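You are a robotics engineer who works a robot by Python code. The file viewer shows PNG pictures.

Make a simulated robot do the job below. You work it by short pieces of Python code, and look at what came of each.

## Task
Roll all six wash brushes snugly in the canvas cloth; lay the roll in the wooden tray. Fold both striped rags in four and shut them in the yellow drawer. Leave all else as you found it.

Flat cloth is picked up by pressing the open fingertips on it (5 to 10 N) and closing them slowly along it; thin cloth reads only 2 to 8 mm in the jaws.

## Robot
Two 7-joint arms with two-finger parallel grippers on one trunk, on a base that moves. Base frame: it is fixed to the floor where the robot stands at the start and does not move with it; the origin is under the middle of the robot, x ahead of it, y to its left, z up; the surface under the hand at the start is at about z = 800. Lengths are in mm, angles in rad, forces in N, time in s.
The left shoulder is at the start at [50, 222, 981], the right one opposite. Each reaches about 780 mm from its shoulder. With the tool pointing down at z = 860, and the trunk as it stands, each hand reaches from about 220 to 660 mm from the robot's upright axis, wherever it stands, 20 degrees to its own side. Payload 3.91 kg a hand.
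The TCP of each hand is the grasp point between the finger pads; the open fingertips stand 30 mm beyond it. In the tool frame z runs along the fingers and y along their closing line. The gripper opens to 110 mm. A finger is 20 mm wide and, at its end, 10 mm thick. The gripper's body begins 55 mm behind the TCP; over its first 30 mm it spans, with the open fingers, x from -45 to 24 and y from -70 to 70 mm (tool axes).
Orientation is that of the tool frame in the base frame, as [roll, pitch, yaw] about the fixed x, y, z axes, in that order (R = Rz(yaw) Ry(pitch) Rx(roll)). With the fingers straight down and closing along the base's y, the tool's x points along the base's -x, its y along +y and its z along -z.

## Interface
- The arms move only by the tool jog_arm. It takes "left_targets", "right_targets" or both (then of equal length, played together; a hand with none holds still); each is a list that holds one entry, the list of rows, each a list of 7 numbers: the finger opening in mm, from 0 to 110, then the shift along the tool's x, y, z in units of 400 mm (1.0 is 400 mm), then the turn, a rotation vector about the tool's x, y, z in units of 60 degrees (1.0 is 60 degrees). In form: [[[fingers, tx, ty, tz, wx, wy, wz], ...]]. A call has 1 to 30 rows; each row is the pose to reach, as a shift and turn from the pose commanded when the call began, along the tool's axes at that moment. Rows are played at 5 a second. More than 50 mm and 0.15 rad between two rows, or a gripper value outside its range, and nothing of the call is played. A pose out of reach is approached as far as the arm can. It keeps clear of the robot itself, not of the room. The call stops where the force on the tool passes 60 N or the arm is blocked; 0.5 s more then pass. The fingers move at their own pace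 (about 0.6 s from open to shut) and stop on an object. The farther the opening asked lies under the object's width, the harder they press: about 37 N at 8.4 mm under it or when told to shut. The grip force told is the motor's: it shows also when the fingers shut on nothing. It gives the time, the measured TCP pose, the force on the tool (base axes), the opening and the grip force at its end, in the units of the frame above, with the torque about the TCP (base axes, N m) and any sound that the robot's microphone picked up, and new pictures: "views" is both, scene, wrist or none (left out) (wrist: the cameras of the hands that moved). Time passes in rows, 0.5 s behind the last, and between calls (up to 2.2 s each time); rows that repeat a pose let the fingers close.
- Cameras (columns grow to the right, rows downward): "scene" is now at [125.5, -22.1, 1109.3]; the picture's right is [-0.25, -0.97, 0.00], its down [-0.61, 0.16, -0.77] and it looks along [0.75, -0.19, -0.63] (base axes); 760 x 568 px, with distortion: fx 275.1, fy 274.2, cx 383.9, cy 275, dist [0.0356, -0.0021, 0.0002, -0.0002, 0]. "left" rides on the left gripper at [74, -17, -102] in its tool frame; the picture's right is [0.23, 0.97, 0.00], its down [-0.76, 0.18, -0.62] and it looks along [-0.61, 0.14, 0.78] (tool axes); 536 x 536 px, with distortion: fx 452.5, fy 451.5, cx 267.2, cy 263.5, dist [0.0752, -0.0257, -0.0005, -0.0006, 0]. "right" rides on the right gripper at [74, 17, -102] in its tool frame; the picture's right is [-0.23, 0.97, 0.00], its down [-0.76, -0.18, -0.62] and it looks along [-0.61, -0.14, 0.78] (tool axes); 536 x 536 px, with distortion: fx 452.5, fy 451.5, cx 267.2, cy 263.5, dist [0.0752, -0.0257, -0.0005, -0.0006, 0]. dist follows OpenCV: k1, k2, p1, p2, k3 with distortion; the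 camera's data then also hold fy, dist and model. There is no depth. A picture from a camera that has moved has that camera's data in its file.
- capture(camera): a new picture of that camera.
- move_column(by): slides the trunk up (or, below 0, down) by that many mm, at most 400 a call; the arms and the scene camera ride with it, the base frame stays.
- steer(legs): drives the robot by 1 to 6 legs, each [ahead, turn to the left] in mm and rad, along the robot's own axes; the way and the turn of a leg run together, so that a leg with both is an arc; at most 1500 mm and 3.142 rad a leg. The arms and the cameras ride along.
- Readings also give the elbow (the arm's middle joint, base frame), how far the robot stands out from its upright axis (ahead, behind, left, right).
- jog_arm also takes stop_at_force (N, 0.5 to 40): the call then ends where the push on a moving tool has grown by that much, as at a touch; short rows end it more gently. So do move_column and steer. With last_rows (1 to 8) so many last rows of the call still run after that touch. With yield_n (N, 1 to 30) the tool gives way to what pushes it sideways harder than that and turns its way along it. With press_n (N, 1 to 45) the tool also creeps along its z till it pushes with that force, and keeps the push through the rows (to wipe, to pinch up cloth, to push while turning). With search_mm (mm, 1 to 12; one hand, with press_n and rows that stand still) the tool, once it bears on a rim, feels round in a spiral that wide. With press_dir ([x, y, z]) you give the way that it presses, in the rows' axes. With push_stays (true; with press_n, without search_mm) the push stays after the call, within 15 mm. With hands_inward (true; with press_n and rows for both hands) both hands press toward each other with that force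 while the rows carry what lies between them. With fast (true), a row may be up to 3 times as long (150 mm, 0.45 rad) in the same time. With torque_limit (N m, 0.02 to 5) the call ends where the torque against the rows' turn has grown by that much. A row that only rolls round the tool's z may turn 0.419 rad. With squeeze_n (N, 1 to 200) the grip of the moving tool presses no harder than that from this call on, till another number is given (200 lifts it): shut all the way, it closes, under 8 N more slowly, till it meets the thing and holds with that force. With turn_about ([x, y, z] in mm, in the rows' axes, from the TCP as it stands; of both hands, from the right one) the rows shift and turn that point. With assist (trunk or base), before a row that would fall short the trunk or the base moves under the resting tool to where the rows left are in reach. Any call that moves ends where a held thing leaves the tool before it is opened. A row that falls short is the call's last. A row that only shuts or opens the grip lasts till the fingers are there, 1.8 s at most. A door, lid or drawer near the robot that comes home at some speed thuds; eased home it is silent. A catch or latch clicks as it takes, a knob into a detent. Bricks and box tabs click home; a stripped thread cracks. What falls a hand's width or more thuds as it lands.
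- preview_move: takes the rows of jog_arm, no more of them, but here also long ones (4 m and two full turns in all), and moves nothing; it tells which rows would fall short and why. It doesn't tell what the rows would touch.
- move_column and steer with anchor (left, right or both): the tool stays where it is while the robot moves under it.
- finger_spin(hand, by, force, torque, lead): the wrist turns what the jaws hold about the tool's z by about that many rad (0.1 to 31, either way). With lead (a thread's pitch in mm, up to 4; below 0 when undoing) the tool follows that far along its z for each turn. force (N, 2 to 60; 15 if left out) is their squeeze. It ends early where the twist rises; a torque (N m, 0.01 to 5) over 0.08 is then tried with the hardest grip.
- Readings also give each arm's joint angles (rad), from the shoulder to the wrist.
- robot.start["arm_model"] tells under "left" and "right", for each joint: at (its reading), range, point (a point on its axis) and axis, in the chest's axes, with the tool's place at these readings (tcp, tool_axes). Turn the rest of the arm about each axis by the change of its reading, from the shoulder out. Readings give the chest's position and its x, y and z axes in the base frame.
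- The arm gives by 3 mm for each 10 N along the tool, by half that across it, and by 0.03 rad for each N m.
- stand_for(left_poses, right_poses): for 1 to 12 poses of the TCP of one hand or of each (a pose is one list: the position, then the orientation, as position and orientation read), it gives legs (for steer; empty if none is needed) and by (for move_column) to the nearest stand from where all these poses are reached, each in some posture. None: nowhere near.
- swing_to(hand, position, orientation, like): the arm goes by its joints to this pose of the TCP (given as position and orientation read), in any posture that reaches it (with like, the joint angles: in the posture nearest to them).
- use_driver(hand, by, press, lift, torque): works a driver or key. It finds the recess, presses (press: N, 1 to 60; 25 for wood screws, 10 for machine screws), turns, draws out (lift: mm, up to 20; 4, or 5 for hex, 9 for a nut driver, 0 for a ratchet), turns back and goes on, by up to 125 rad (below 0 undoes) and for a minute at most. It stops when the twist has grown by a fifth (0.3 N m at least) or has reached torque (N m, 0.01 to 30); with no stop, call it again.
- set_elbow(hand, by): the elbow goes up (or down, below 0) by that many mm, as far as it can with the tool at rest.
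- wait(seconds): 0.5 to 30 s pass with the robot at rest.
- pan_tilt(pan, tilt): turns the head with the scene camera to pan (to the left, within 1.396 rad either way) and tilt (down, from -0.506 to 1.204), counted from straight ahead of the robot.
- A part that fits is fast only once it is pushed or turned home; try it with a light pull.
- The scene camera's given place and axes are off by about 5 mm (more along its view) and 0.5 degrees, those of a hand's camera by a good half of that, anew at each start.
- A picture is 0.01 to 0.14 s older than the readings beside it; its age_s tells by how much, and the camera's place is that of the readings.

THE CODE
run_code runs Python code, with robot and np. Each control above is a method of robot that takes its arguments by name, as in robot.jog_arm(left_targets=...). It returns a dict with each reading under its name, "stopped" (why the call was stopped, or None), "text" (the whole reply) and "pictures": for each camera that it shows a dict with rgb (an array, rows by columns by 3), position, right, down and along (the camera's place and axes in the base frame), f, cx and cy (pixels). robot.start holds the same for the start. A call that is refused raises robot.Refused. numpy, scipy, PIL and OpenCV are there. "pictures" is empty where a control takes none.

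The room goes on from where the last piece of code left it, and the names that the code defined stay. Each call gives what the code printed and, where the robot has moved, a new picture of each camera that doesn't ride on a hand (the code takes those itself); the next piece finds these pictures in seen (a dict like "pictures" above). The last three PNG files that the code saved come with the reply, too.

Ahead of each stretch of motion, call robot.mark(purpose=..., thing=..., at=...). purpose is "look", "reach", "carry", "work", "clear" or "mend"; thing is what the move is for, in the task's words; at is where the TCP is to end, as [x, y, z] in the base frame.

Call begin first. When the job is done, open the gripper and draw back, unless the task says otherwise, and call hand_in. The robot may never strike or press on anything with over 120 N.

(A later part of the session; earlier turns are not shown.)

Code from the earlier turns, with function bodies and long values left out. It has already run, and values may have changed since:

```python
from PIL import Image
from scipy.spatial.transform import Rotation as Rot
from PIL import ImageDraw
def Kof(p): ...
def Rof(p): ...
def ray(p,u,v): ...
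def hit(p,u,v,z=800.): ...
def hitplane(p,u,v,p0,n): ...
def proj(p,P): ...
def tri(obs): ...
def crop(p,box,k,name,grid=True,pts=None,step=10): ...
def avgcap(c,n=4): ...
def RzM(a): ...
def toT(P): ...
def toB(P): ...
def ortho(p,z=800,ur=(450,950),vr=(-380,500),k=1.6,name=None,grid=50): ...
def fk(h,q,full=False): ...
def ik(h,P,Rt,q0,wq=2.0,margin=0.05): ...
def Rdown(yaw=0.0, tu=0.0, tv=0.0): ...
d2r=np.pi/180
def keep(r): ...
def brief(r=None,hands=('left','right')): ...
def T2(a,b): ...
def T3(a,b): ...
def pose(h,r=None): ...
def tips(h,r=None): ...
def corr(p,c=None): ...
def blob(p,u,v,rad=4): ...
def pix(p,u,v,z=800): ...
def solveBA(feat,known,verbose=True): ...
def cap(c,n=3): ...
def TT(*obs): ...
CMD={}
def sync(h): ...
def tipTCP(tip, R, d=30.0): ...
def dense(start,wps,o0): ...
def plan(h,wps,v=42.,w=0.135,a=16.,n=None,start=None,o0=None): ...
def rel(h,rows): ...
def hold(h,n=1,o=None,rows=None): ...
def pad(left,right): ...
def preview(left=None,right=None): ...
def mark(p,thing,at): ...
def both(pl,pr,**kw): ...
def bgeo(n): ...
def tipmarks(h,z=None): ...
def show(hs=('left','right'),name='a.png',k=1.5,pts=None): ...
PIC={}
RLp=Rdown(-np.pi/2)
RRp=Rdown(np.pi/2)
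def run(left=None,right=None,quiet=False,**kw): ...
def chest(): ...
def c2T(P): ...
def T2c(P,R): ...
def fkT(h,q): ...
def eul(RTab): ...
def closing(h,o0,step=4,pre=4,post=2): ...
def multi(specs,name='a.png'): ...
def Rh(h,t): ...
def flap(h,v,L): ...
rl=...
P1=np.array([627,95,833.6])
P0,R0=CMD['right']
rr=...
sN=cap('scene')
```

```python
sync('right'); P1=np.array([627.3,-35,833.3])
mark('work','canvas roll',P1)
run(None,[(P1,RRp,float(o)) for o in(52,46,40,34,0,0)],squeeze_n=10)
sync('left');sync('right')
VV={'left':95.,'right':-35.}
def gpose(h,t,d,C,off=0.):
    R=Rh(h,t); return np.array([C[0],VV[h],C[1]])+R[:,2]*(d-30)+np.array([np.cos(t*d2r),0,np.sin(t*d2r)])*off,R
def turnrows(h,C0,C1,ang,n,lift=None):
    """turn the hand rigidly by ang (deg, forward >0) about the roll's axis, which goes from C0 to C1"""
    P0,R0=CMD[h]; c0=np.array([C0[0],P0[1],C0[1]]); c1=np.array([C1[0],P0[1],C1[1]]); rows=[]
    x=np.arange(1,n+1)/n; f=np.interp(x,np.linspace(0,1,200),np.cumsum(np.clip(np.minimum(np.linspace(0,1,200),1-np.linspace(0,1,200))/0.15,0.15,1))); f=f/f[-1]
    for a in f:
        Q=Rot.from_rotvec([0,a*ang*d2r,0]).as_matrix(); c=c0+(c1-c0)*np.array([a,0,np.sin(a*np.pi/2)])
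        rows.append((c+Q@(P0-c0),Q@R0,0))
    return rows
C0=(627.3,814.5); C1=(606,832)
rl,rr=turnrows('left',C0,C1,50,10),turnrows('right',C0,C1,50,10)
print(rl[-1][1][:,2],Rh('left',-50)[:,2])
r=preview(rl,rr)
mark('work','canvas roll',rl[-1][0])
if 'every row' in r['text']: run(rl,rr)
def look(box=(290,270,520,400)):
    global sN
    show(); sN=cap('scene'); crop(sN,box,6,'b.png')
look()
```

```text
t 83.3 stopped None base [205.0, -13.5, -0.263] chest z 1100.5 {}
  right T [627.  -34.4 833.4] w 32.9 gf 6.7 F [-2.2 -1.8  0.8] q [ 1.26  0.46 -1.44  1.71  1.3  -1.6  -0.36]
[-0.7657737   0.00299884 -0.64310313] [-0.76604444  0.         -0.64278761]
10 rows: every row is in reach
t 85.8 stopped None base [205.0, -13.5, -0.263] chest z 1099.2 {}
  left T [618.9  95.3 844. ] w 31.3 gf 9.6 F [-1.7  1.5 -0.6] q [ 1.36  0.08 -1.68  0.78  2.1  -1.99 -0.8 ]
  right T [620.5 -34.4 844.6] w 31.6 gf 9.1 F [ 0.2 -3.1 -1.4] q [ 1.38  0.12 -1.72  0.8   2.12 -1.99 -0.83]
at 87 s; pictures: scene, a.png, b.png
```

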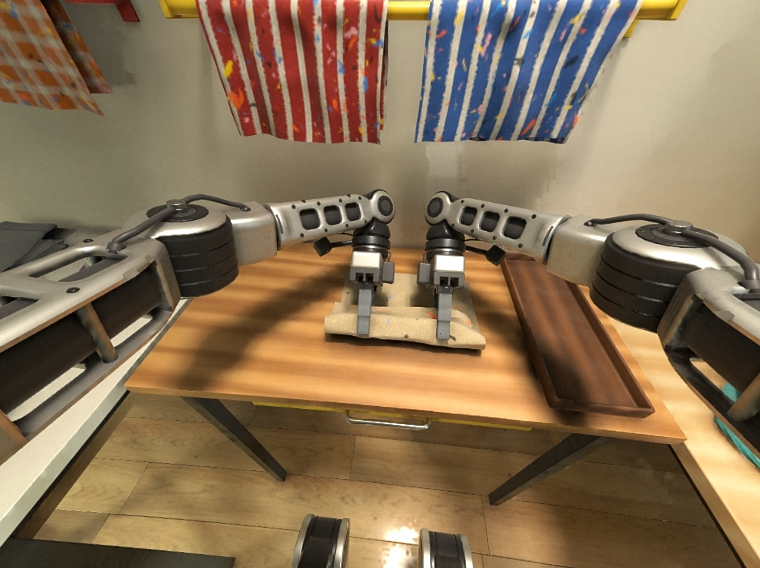

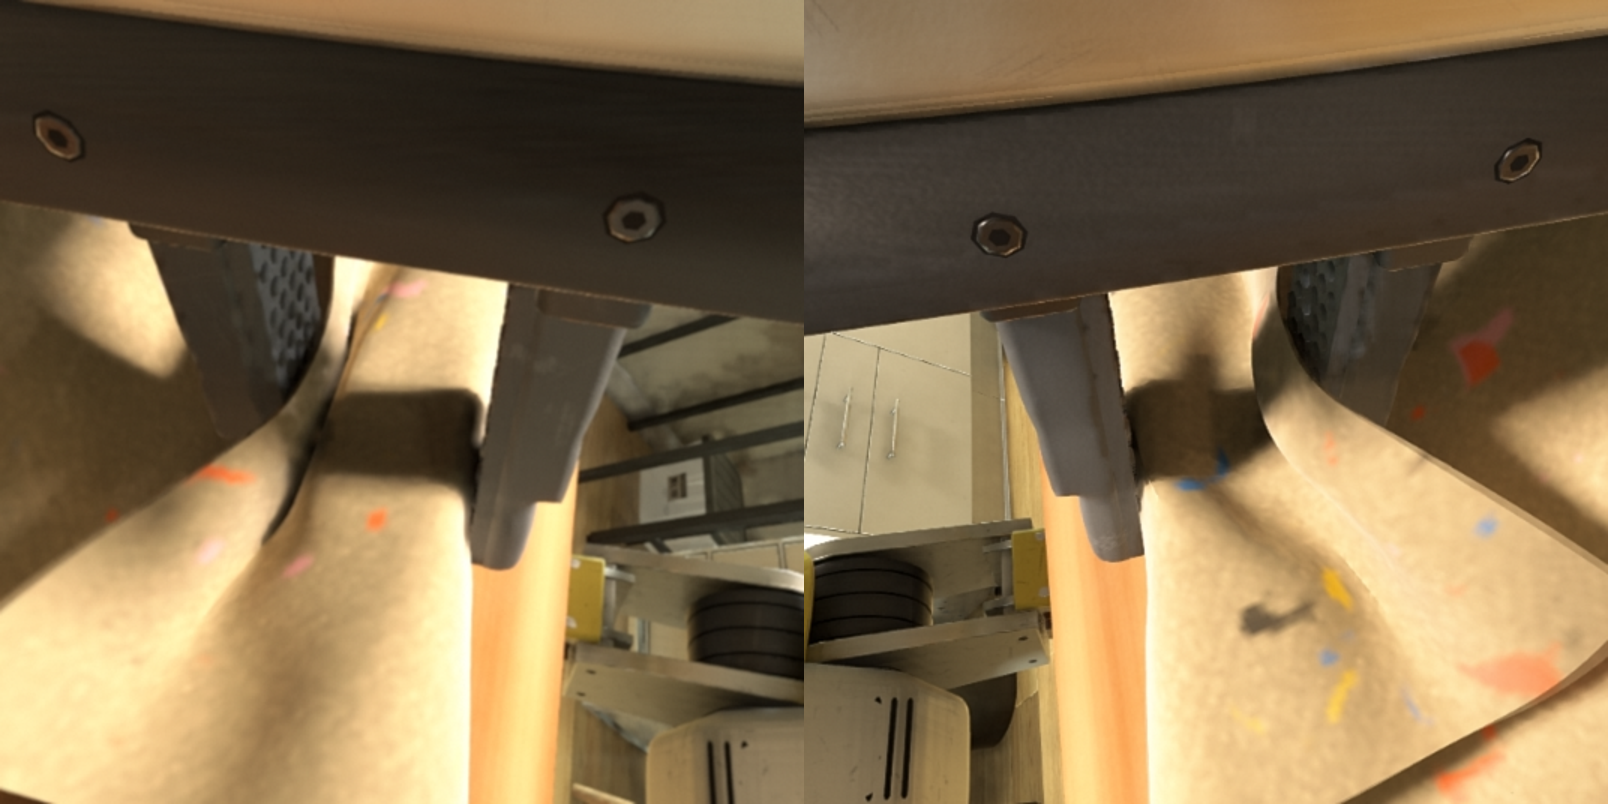

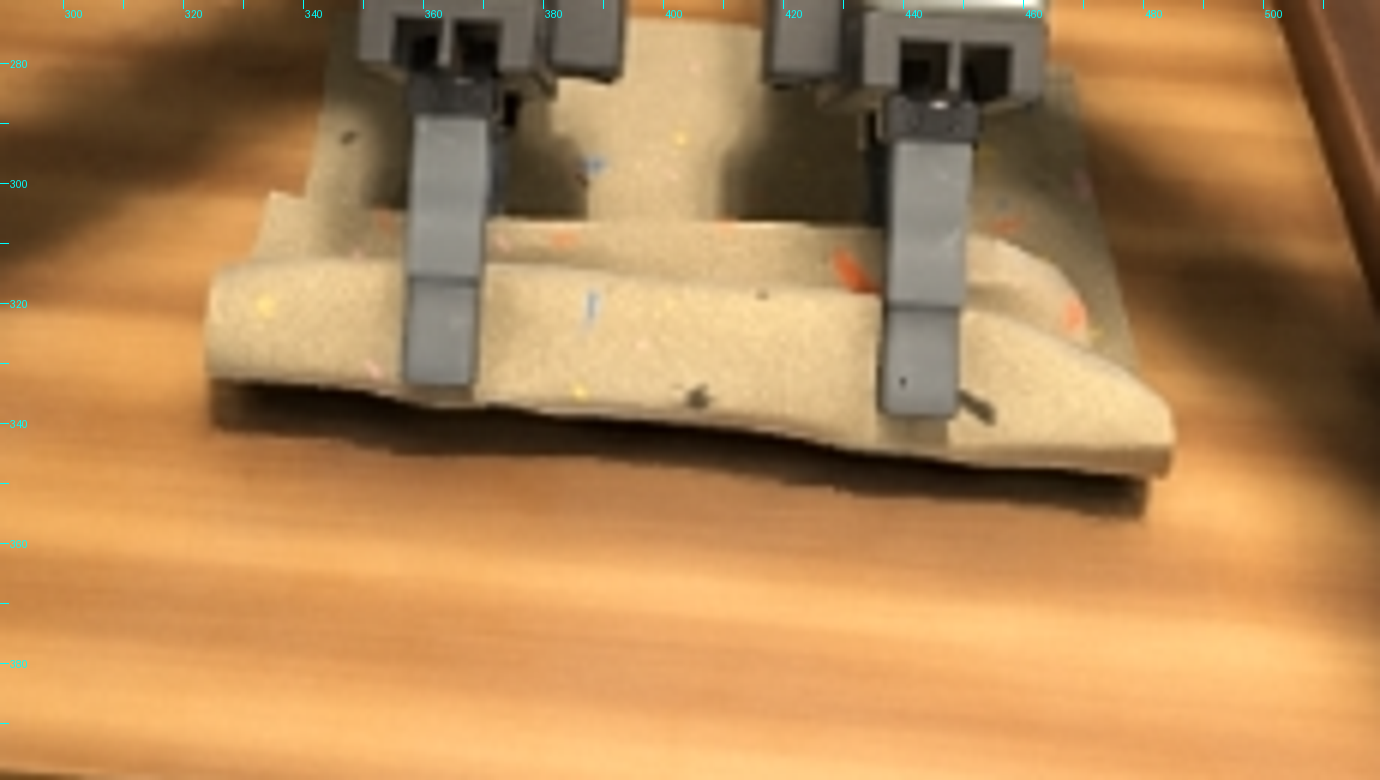

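```python
C=(605.5,832.3)
def regrip(h,C,t0=-50,t1=40,d1=12.5,o0=39,om=52,o1=43):
    sync(h); P0,R0=CMD[h]
    rows=[(P0,R0,o0)]*2
    w=[(*gpose(h,t0+4,-6,C),o0+3),(*gpose(h,t0+20,-24,C),om),(*gpose(h,(t0+t1)/2+8,-24,C),om),(*gpose(h,t1-8,-12,C),o1+3),(*gpose(h,t1,d1,C),o1)]
    return rows+plan(h,w,v=30,w=0.145,a=16)
rl=regrip('left',C); r=preview(rl)
mark('reach','canvas roll',rl[-1][0])
if 'every row' in r['text']: run(rl)
look()
```

```text
15 rows: every row is in reach
t 90.2 stopped None base [205.0, -13.5, -0.263] chest z 1100.5 {}
  left T [594.4  95.  844.8] w 43.4 gf 0.0 F [ 1.  -1.   0.7] q [ 1.59  0.38 -2.02  2.2   0.65 -1.48  0.46]
at 90 s; pictures: scene, a.png, b.png
```

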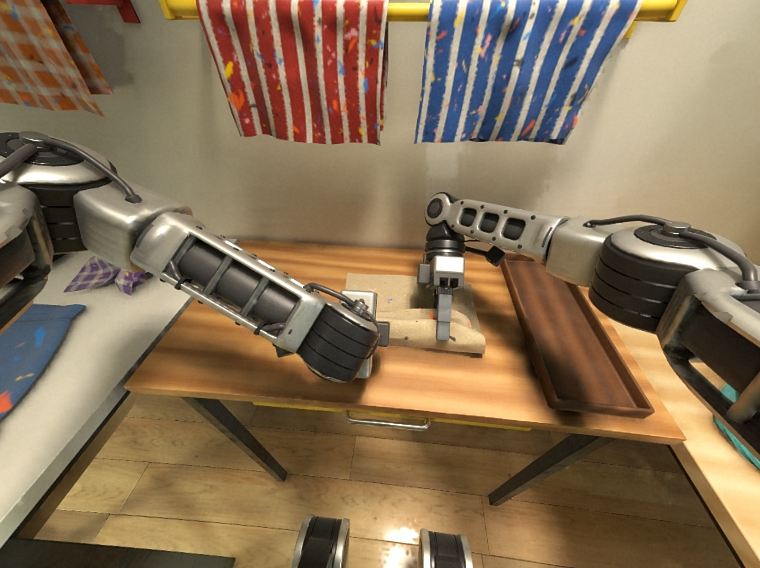

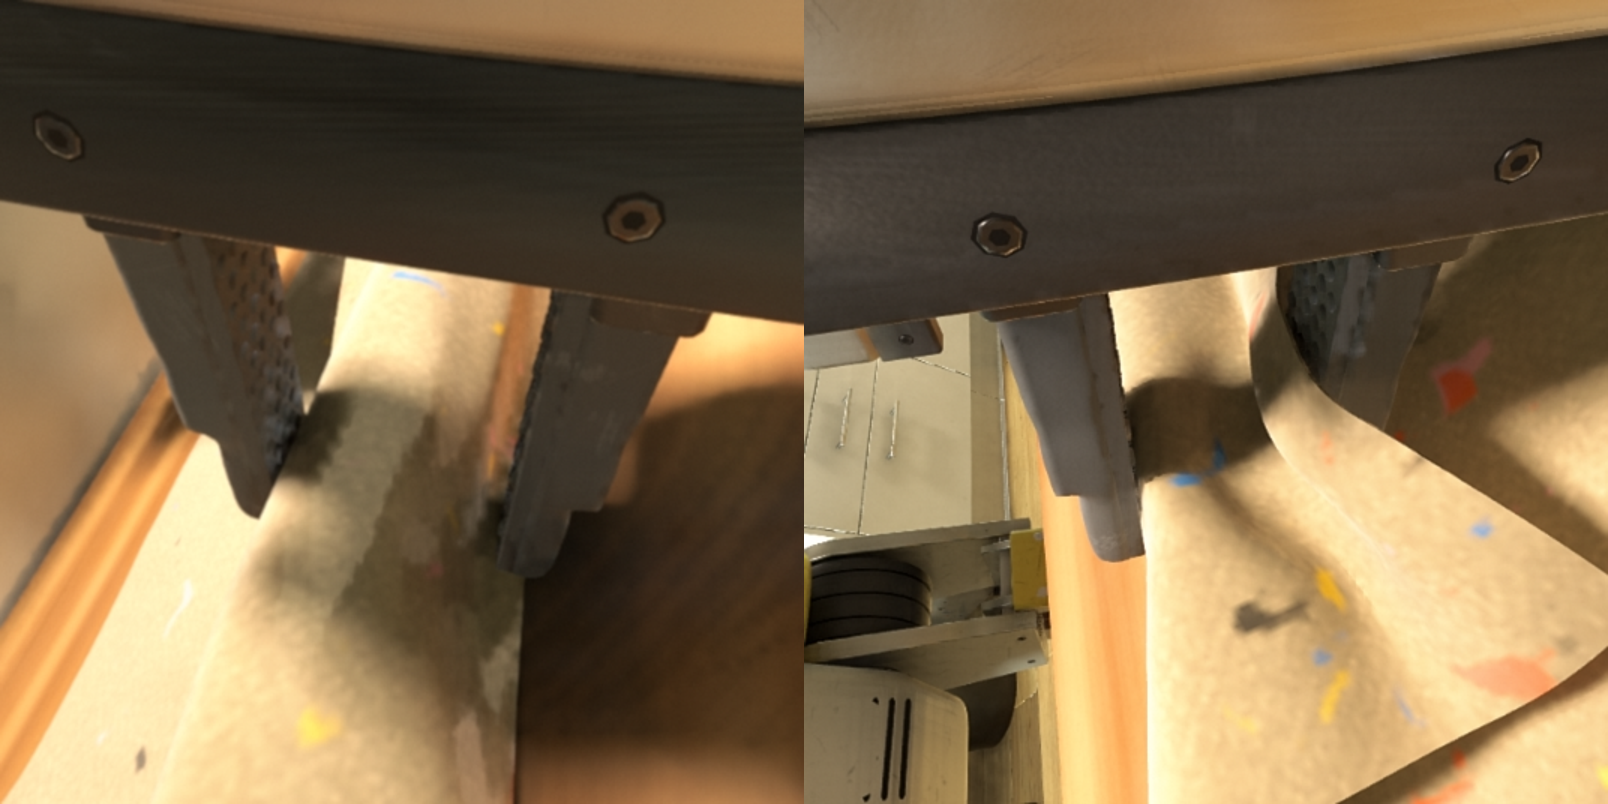

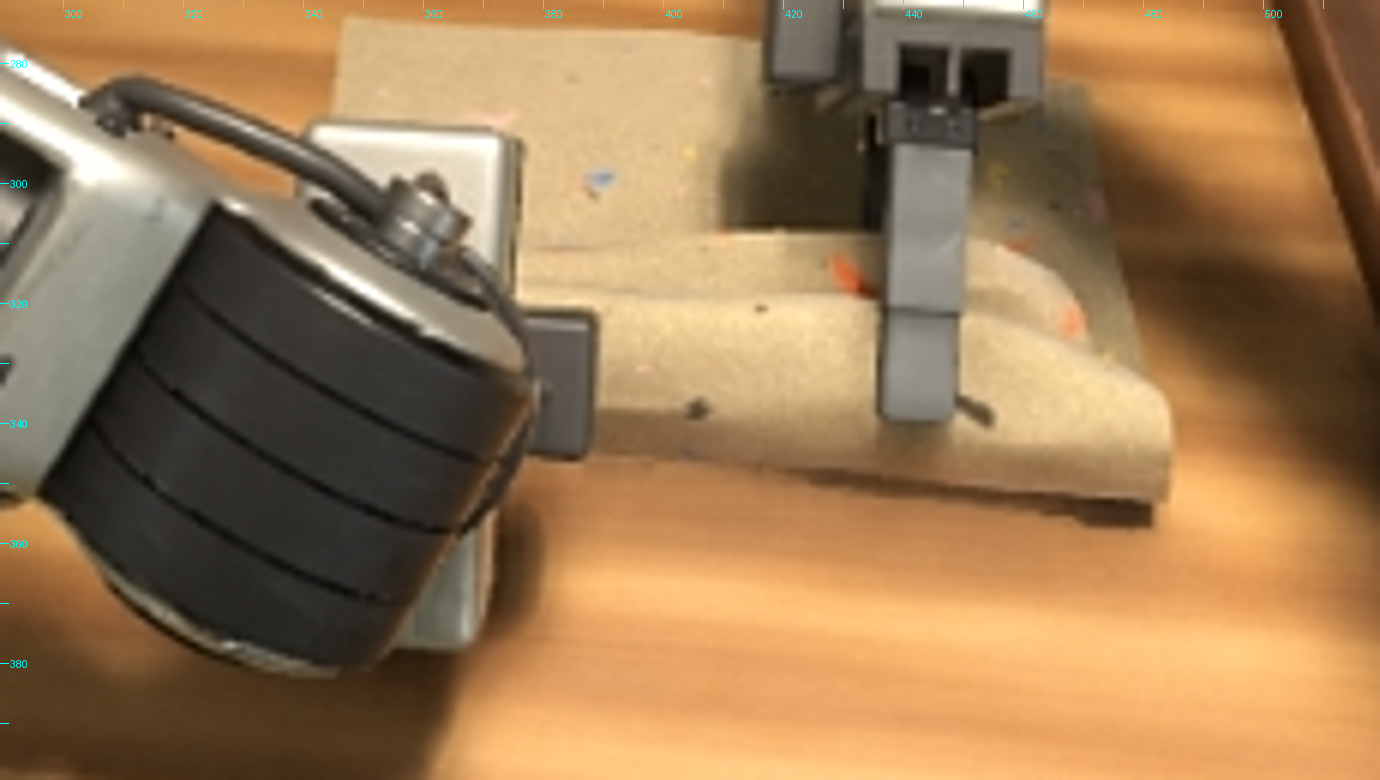

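```python
def big(h,name,box=(60,0,470,370),k=3,pts=None):
    p=PIC[h]; im=Image.fromarray(p['rgb']).crop(box); a=np.array(im).astype(float)/255
    im=Image.fromarray((255*a**0.8).astype(np.uint8)).resize((im.width*k,im.height*k),Image.BICUBIC); d=ImageDraw.Draw(im)
    if pts is not None:
        for u,v in proj(p,toB(pts)): x=(u-box[0]+.5)*k;y=(v-box[1]+.5)*k; d.ellipse([x-3,y-3,x+3,y+3],outline=(255,0,255))
    im.rotate(180).save(name)
big('left','a.png')
for z in(803,810,818): print(z,[toT(hit(sN,*uv,z)).round(1) for uv in[(392,345),(420,347.5),(450,350.5),(482,353)]])
for z in(803,810,818): print(z,[toT(hit(PIC['left'],535-u/1.5,535-v/1.5,z)).round(1) for u,v in[(522,600),(517,790),(515,300)]])
print(toT(PIC['left']['position']),toT(sN['position']))
```

```text
803 [array([590.9,  46.7, 803. ]), array([590.4,  -2. , 803. ]), array([589.3, -53.1, 803. ]), array([ 589.6, -106.7,  803. ])]
810 [array([586.5,  46.5, 810. ]), array([585.9,  -1.3, 810. ]), array([584.9, -51.6, 810. ]), array([ 585.2, -104.3,  810. ])]
818 [array([581.4,  46.4, 818. ]), array([ 5.809e+02, -5.000e-01,  8.180e+02]), array([579.8, -49.8, 818. ]), array([ 580.2, -101.5,  818. ])]
803 [array([593.1, 109.5, 803. ]), array([589.7, 142.3, 803. ]), array([609.3,  12.9, 803. ])]
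810 [array([588.2, 113.3, 810. ]), array([585. , 143.9, 810. ]), array([603.3,  23.1, 810. ])]
818 [array([582.6, 117.6, 818. ]), array([579.7, 145.7, 818. ]), array([596.5,  34.7, 818. ])]
[518.97071356 166.63741487 909.09221802] [ 325.39323681   39.26678623 1222.92588382]
at 90 s; pictures: a.png
```

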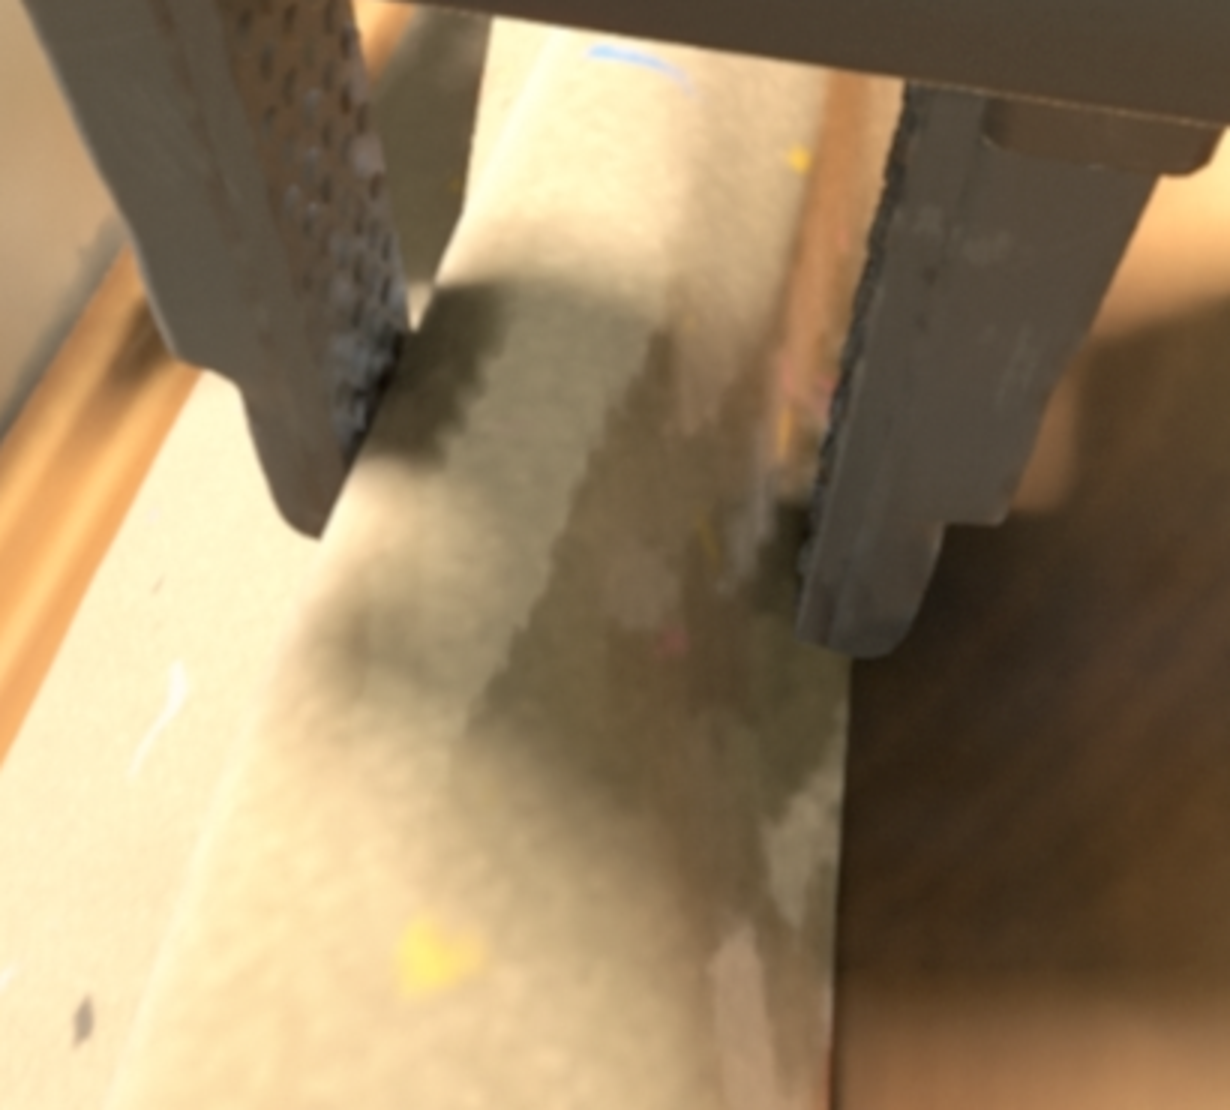

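```python
sync('left'); P0,R0=CMD['left']
mark('work','canvas roll',P0)
run([(P0,R0,float(o)) for o in(38,33,28,0,0)],squeeze_n=10); brief(); look()
```

```text
t 92.5 stopped None base [205.0, -13.5, -0.263] chest z 1100.4 {}
  left T [594.8  95.2 845. ] w 27.3 gf 5.9 F [ 1.3 -0.5  0.5] q [ 1.59  0.38 -2.02  2.2   0.66 -1.48  0.46]
t 92.5 stopped None base [205.0, -13.5, -0.263] chest z 1100.4 {}
  left T [594.8  95.2 845. ] w 27.3 gf 5.9 F [ 1.3 -0.5  0.5] q [ 1.59  0.38 -2.02  2.2   0.66 -1.48  0.46]
  right T [620.7 -34.5 844.4] w 31.6 gf 8.8 F [-1.5 -2.5 -1. ] q [ 1.38  0.12 -1.72  0.8   2.12 -1.98 -0.83]
at 93 s; pictures: scene, a.png, b.png
```

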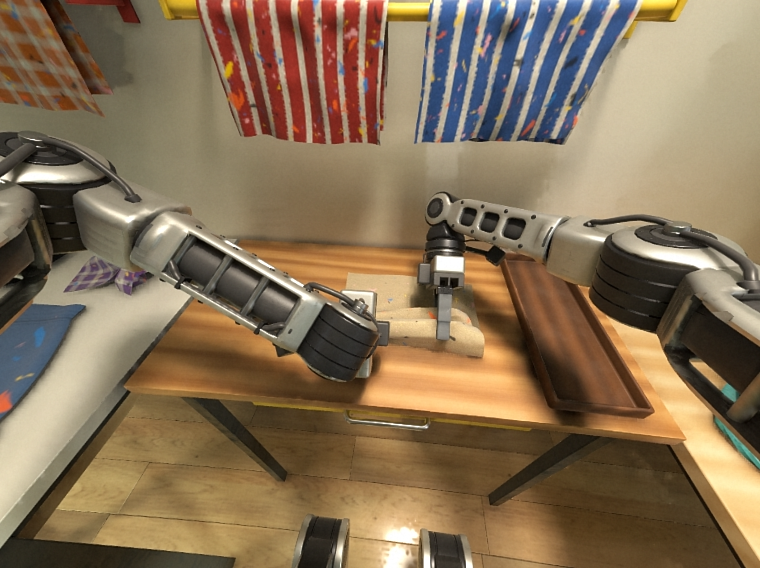

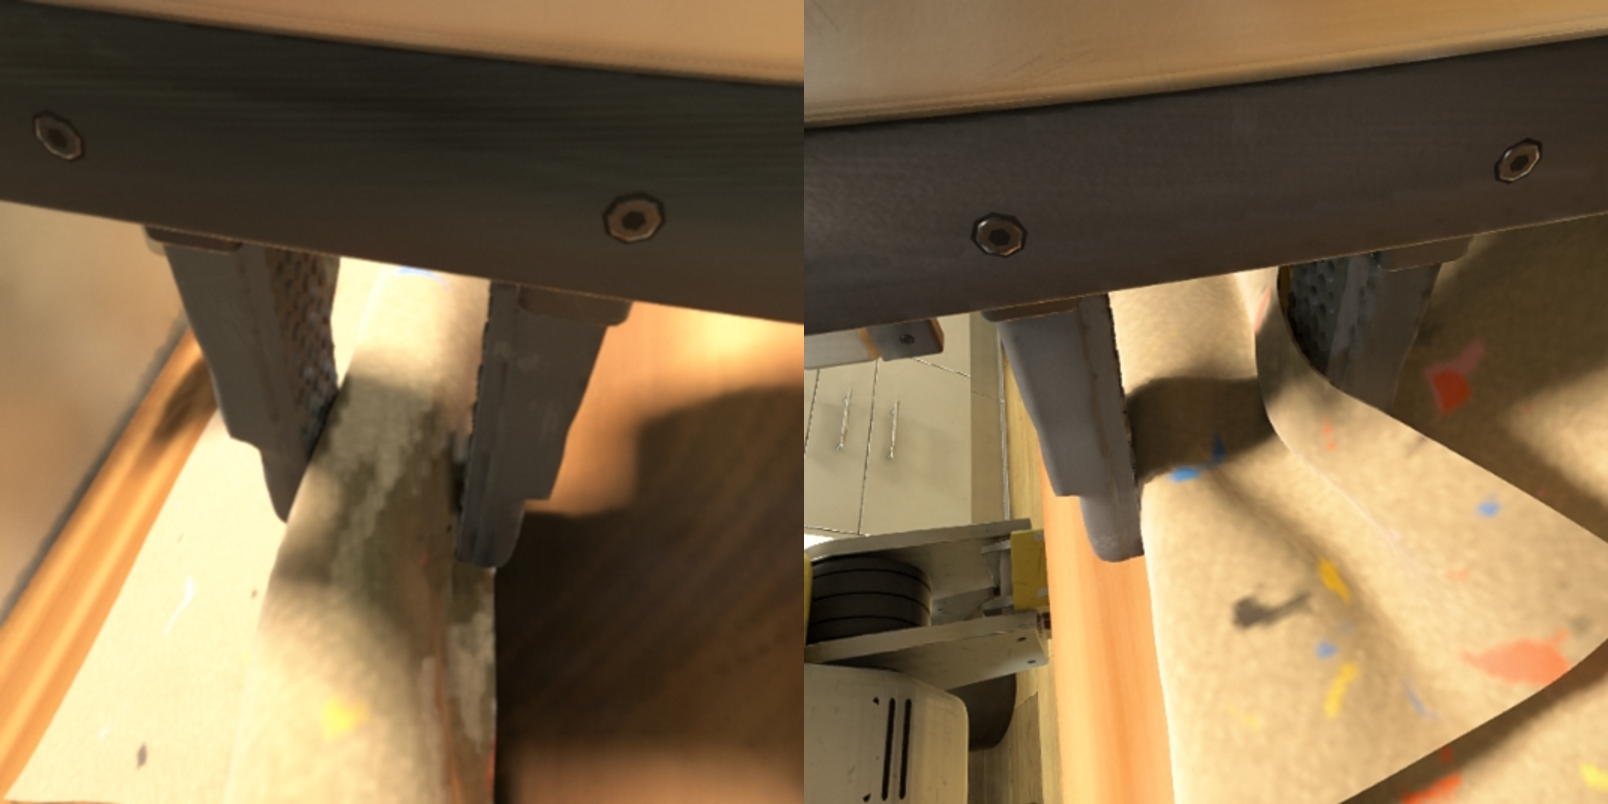

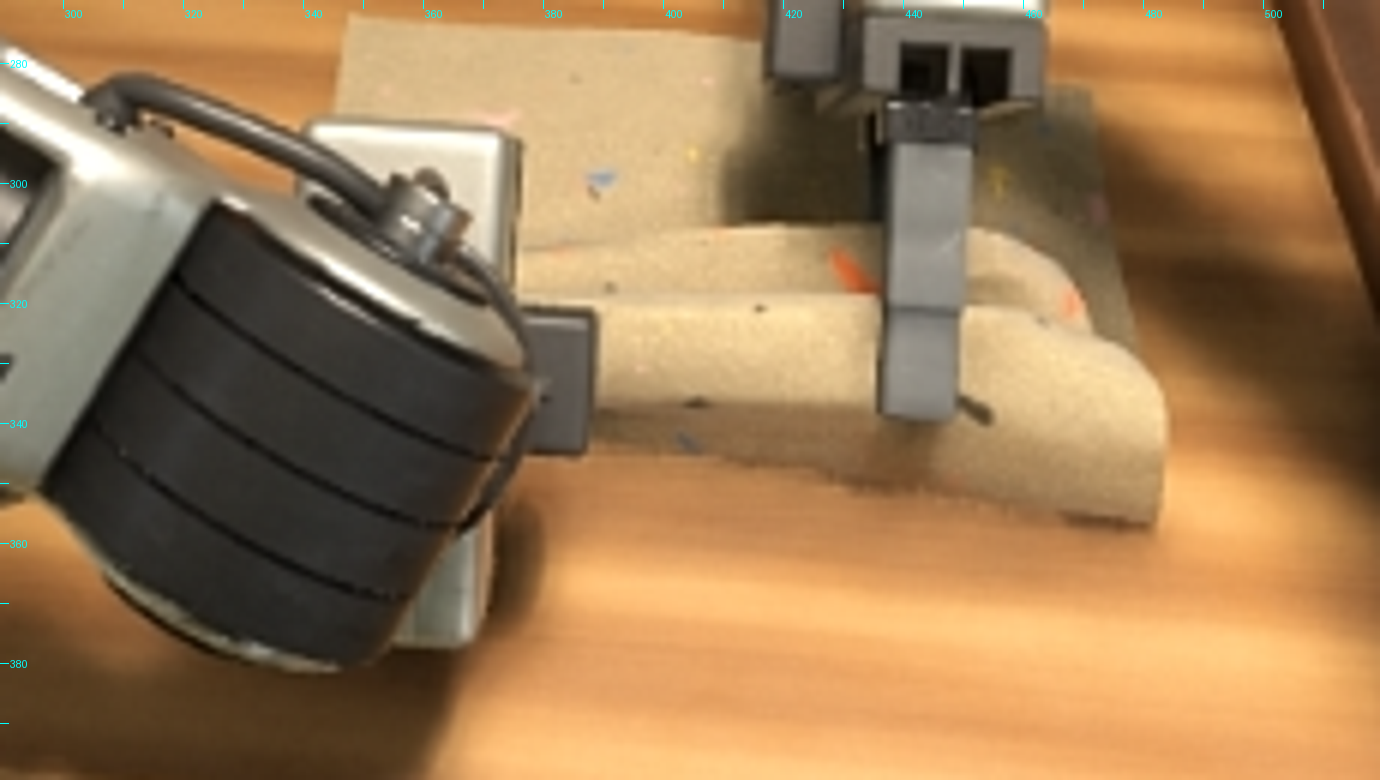

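```python
sync('right'); P0,R0=CMD['right']
Rlook=Rdown(np.pi/2,0,38*d2r)
rr=[(P0,R0,39)]*2+plan('right',[(*gpose('right',-46,-8,C),42),(np.array([632,-60,878]),Rdown(np.pi/2,-28*d2r,10*d2r),70),(np.array([606,-140,850]),Rlook,70)],v=36,w=0.145)
r=preview(None,rr)
mark('look','wash brushes inside the canvas roll',rr[-1][0])
if 'every row' in r['text']: run(None,rr)
brief(); look(); big('right','c.png')
```

```text
13 rows: every row is in reach
t 96.0 stopped None base [205.0, -13.5, -0.263] chest z 1099.3 {}
  right T [ 605.8 -140.   850.3] w 69.8 gf 0.2 F [-1.2 -0.8  2.5] q [ 1.25  1.11 -1.5   1.88  1.92 -0.98 -1.01]
t 96.0 stopped None base [205.0, -13.5, -0.263] chest z 1099.3 {}
  left T [594.8  95.3 845.8] w 17.1 gf 7.9 F [ 3.  -1.4  0.2] q [ 1.6   0.39 -2.02  2.21  0.66 -1.48  0.45]
  right T [ 605.8 -140.   850.3] w 69.8 gf 0.2 F [-1.2 -0.8  2.5] q [ 1.25  1.11 -1.5   1.88  1.92 -0.98 -1.01]
at 96 s; pictures: scene, a.png, b.png, c.png
```

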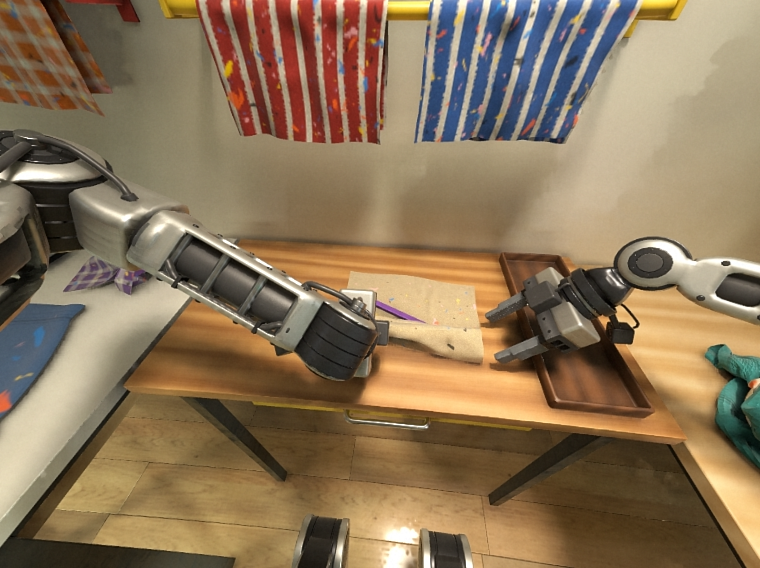

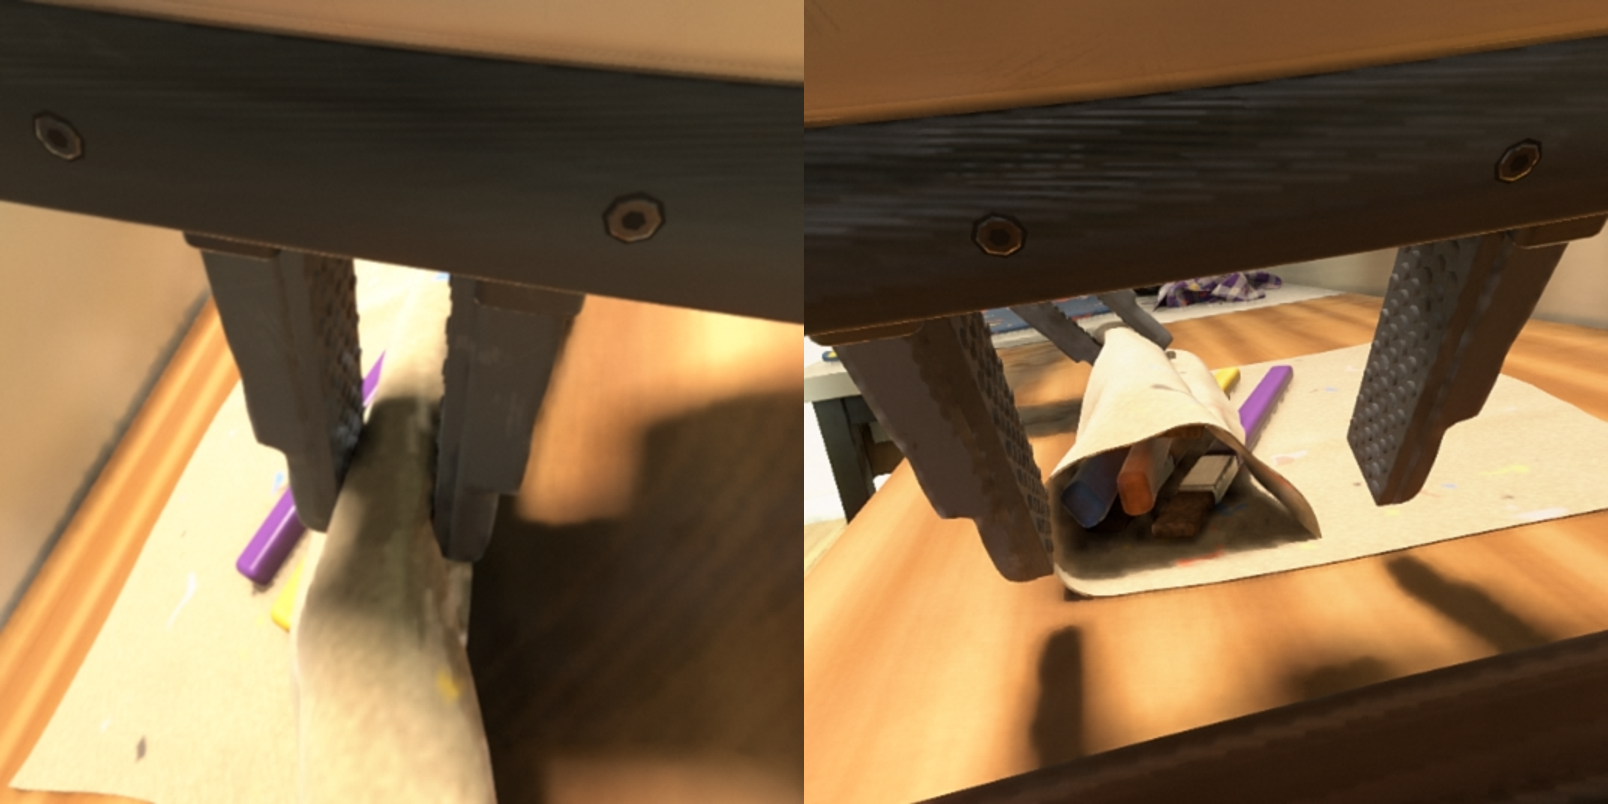

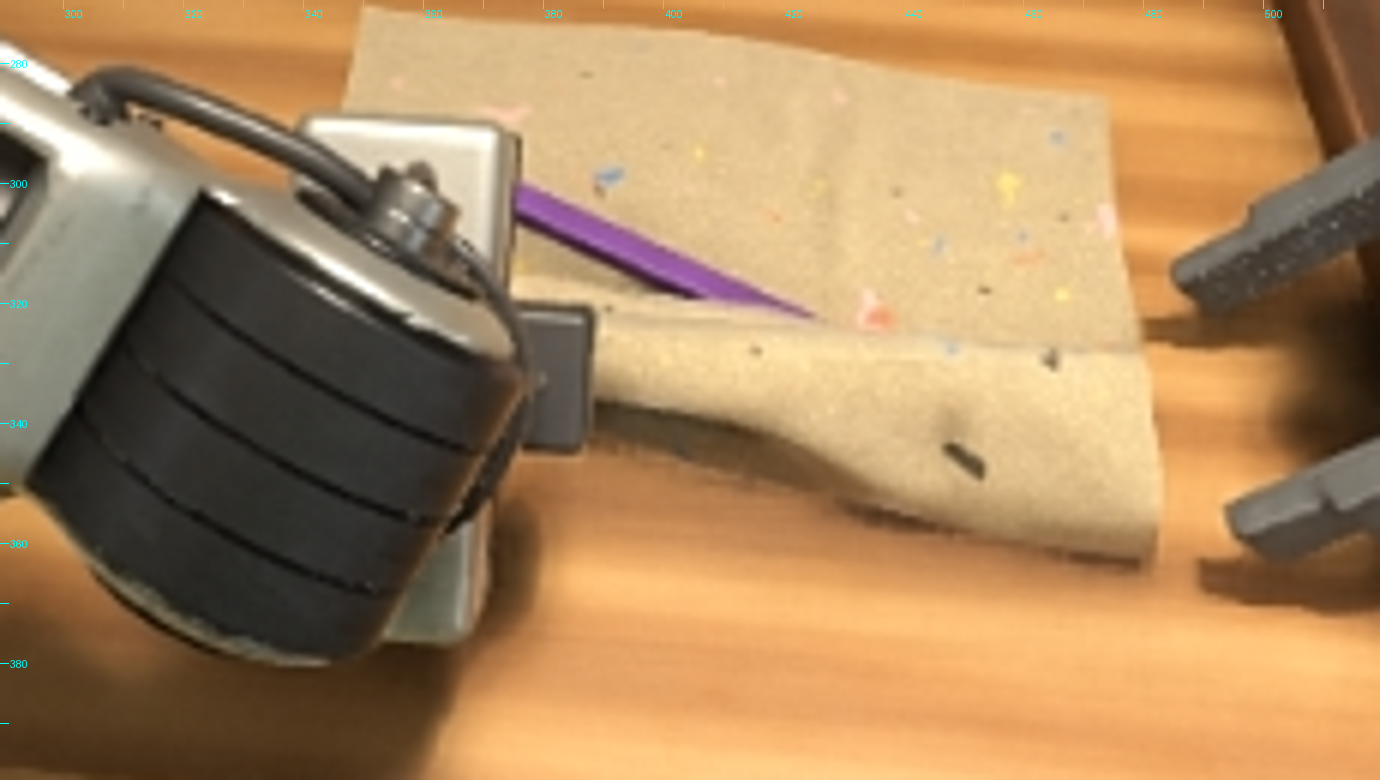

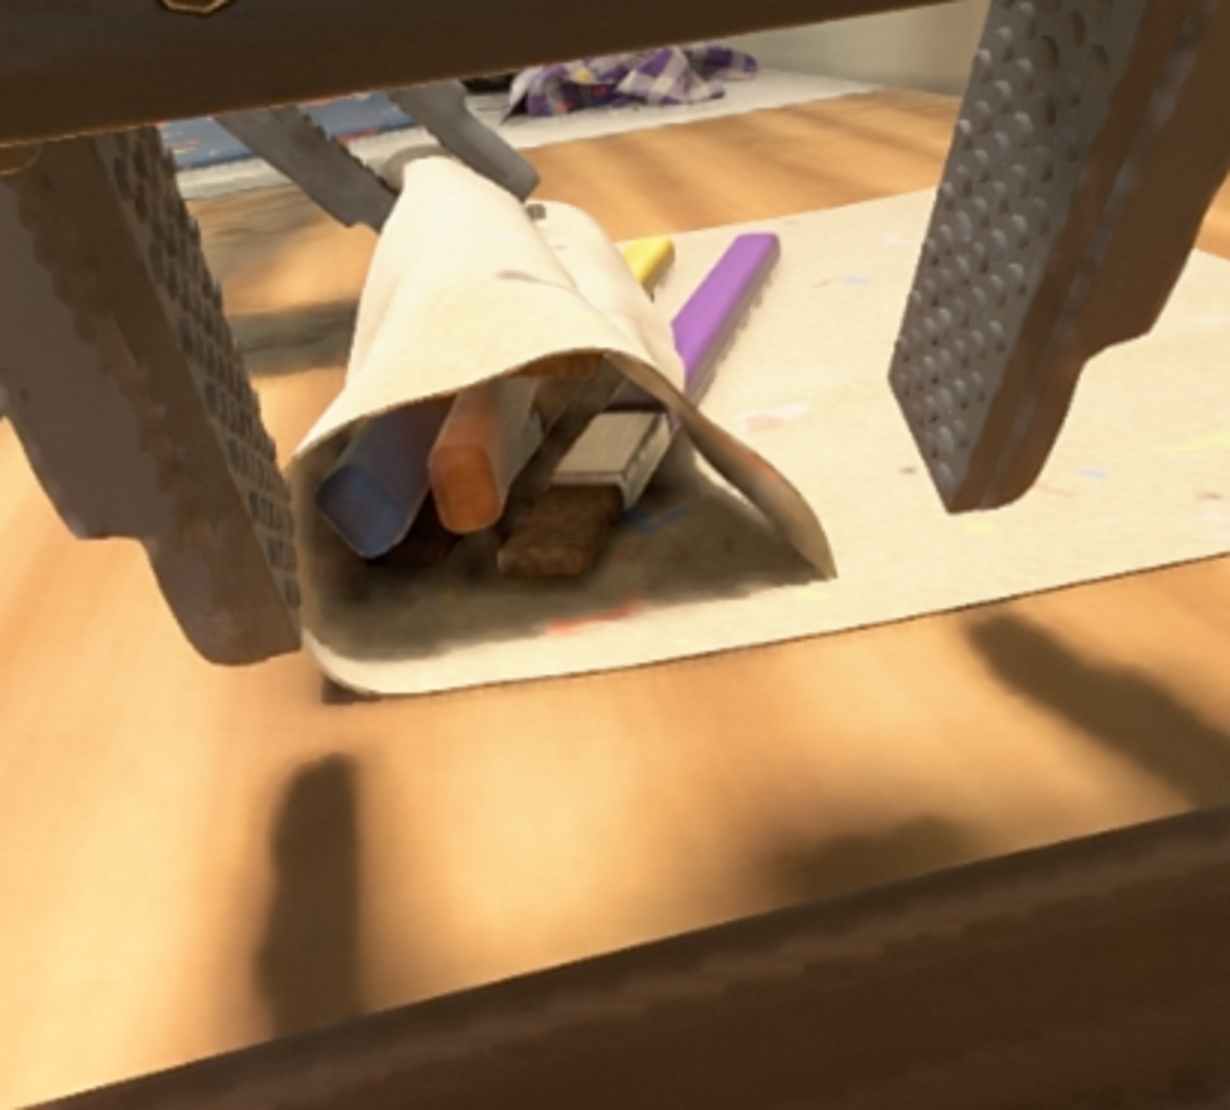

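```python
ortho(sN,808,(550,800),(-130,170),4,'a.png',grid=20)
multi([(PIC['left'],808,(570,740),(20,170),5),(PIC['right'],808,(560,730),(-115,140),4)],'b.png')
pr=PIC['right']
def bigpx(x,y,box=(60,0,470,370),k=3): return (box[2]-(x+.5)/k-.5, box[3]-(y+.5)/k-.5)
for n,(x,y) in dict(blue=(365,505),orange=(468,490),purple_tip=(545,560),top_tip=(570,365)).items():
    print(n,toT(hitplane(pr,*bigpx(x,y),toB([600,-68,800]),toB([0,1,0]))).round(1))
for n,(x,y) in dict(near_low=(305,640),near_top=(290,465),top=(600,348),hem=(833,577)).items():
    print(n,toT(hitplane(pr,*bigpx(x,y),toB([600,-104,800]),toB([0,1,0]))).round(1))
```

```text
blue [575.8 -68.  812.9]
orange [591. -68. 812.]
purple_tip [600.7 -68.  798.4]
top_tip [609.1 -68.  828.3]
near_low [ 567.7 -104.   810.6]
near_top [ 570.1 -104.   832.9]
top [ 608.8 -104.   840.1]
hem [ 634.8 -104.   803.9]
at 96 s; pictures: a.png, b.png
```

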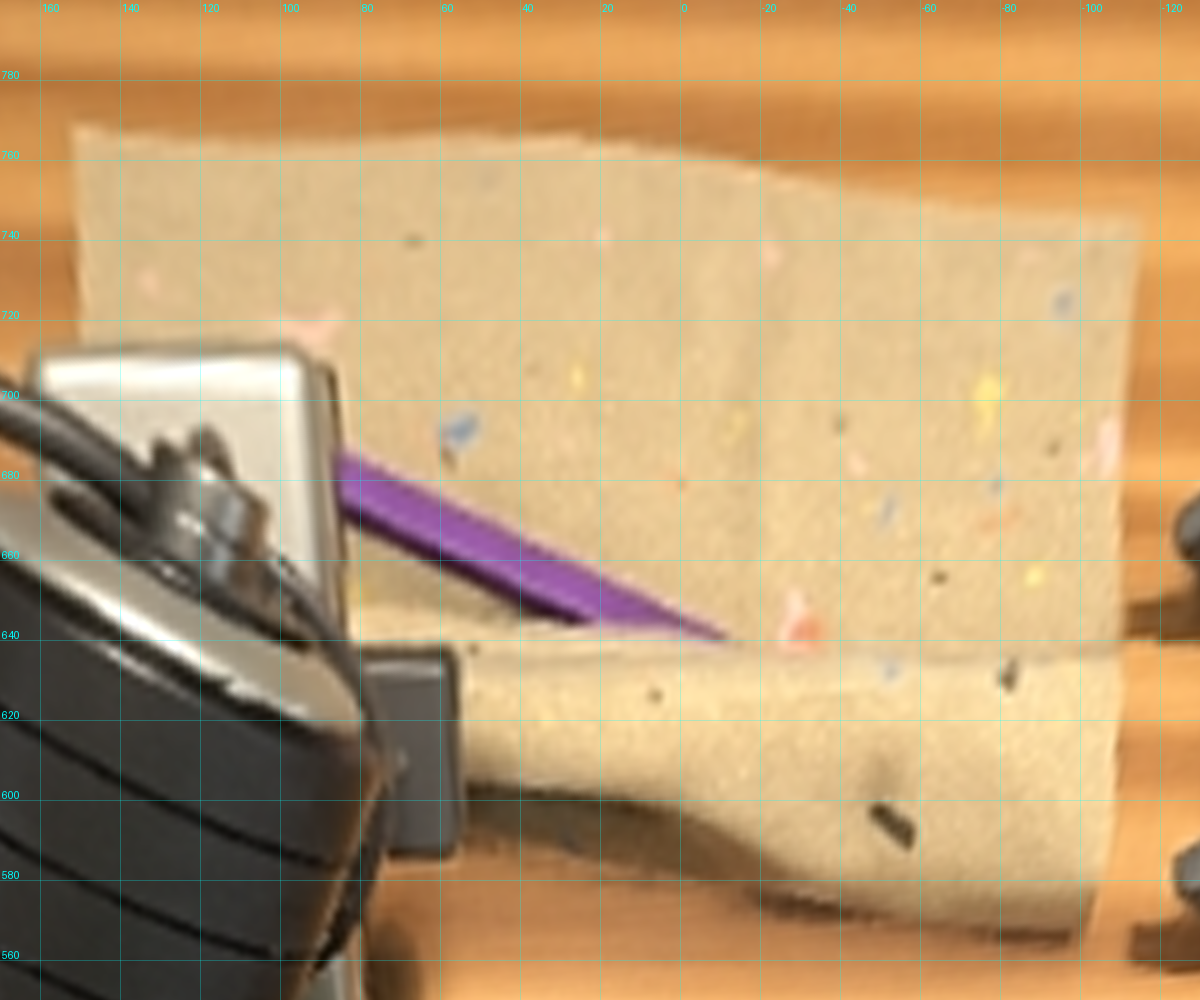

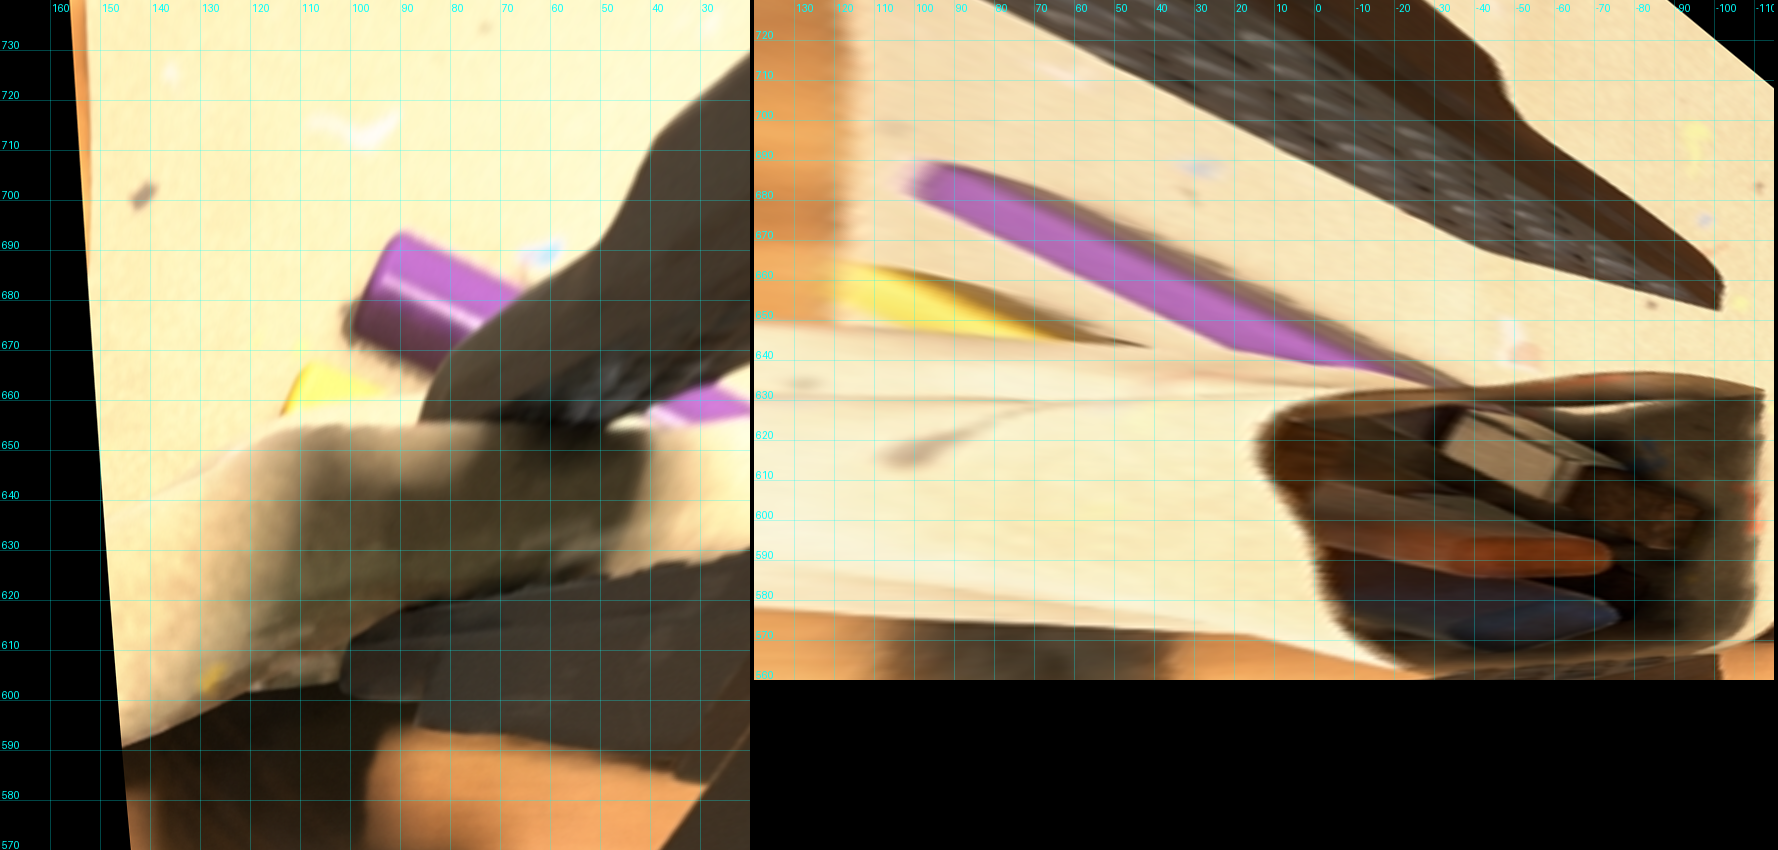

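```python
sync('right'); sync('left')
Rs=Rdown(np.pi/2,-3*d2r,28*d2r)
w=[(np.array([655,-90,868]),Rdown(np.pi/2,0,34*d2r),0),(tipTCP((700,45,828),Rs),Rs,0),(tipTCP((698,58,808.3),Rs),Rs,0,20),(tipTCP((685,58,808),Rs),Rs,0,8),(tipTCP((634,58,808),Rs),Rs,0,7)]
rr=plan('right',w)
r=preview(None,rr)
mark('mend','purple and yellow wash brushes',rr[-1][0])
if 'every row' in r['text']: run(None,rr,squeeze_n=10)
brief(); look()
```

```text
18 rows: every row is in reach
t 100.4 stopped None base [205.0, -13.5, -0.263] chest z 1100.6 {}
  right T [635.1  44.3 834.3] w 0.0 gf 23.7 F [ 0.1 -2.4  2.8] q [ 1.38  0.47 -1.65  1.62  1.67 -1.   -0.51]
t 100.4 stopped None base [205.0, -13.5, -0.263] chest z 1100.6 {}
  left T [594.3  95.1 846.1] w 11.5 gf 13.5 F [ 2.1 -0.7  1.1] q [ 1.6   0.38 -2.02  2.21  0.66 -1.48  0.45]
  right T [635.1  44.3 834.3] w 0.0 gf 23.7 F [ 0.1 -2.4  2.8] q [ 1.38  0.47 -1.65  1.62  1.67 -1.   -0.51]
at 101 s; pictures: scene, a.png, b.png
```

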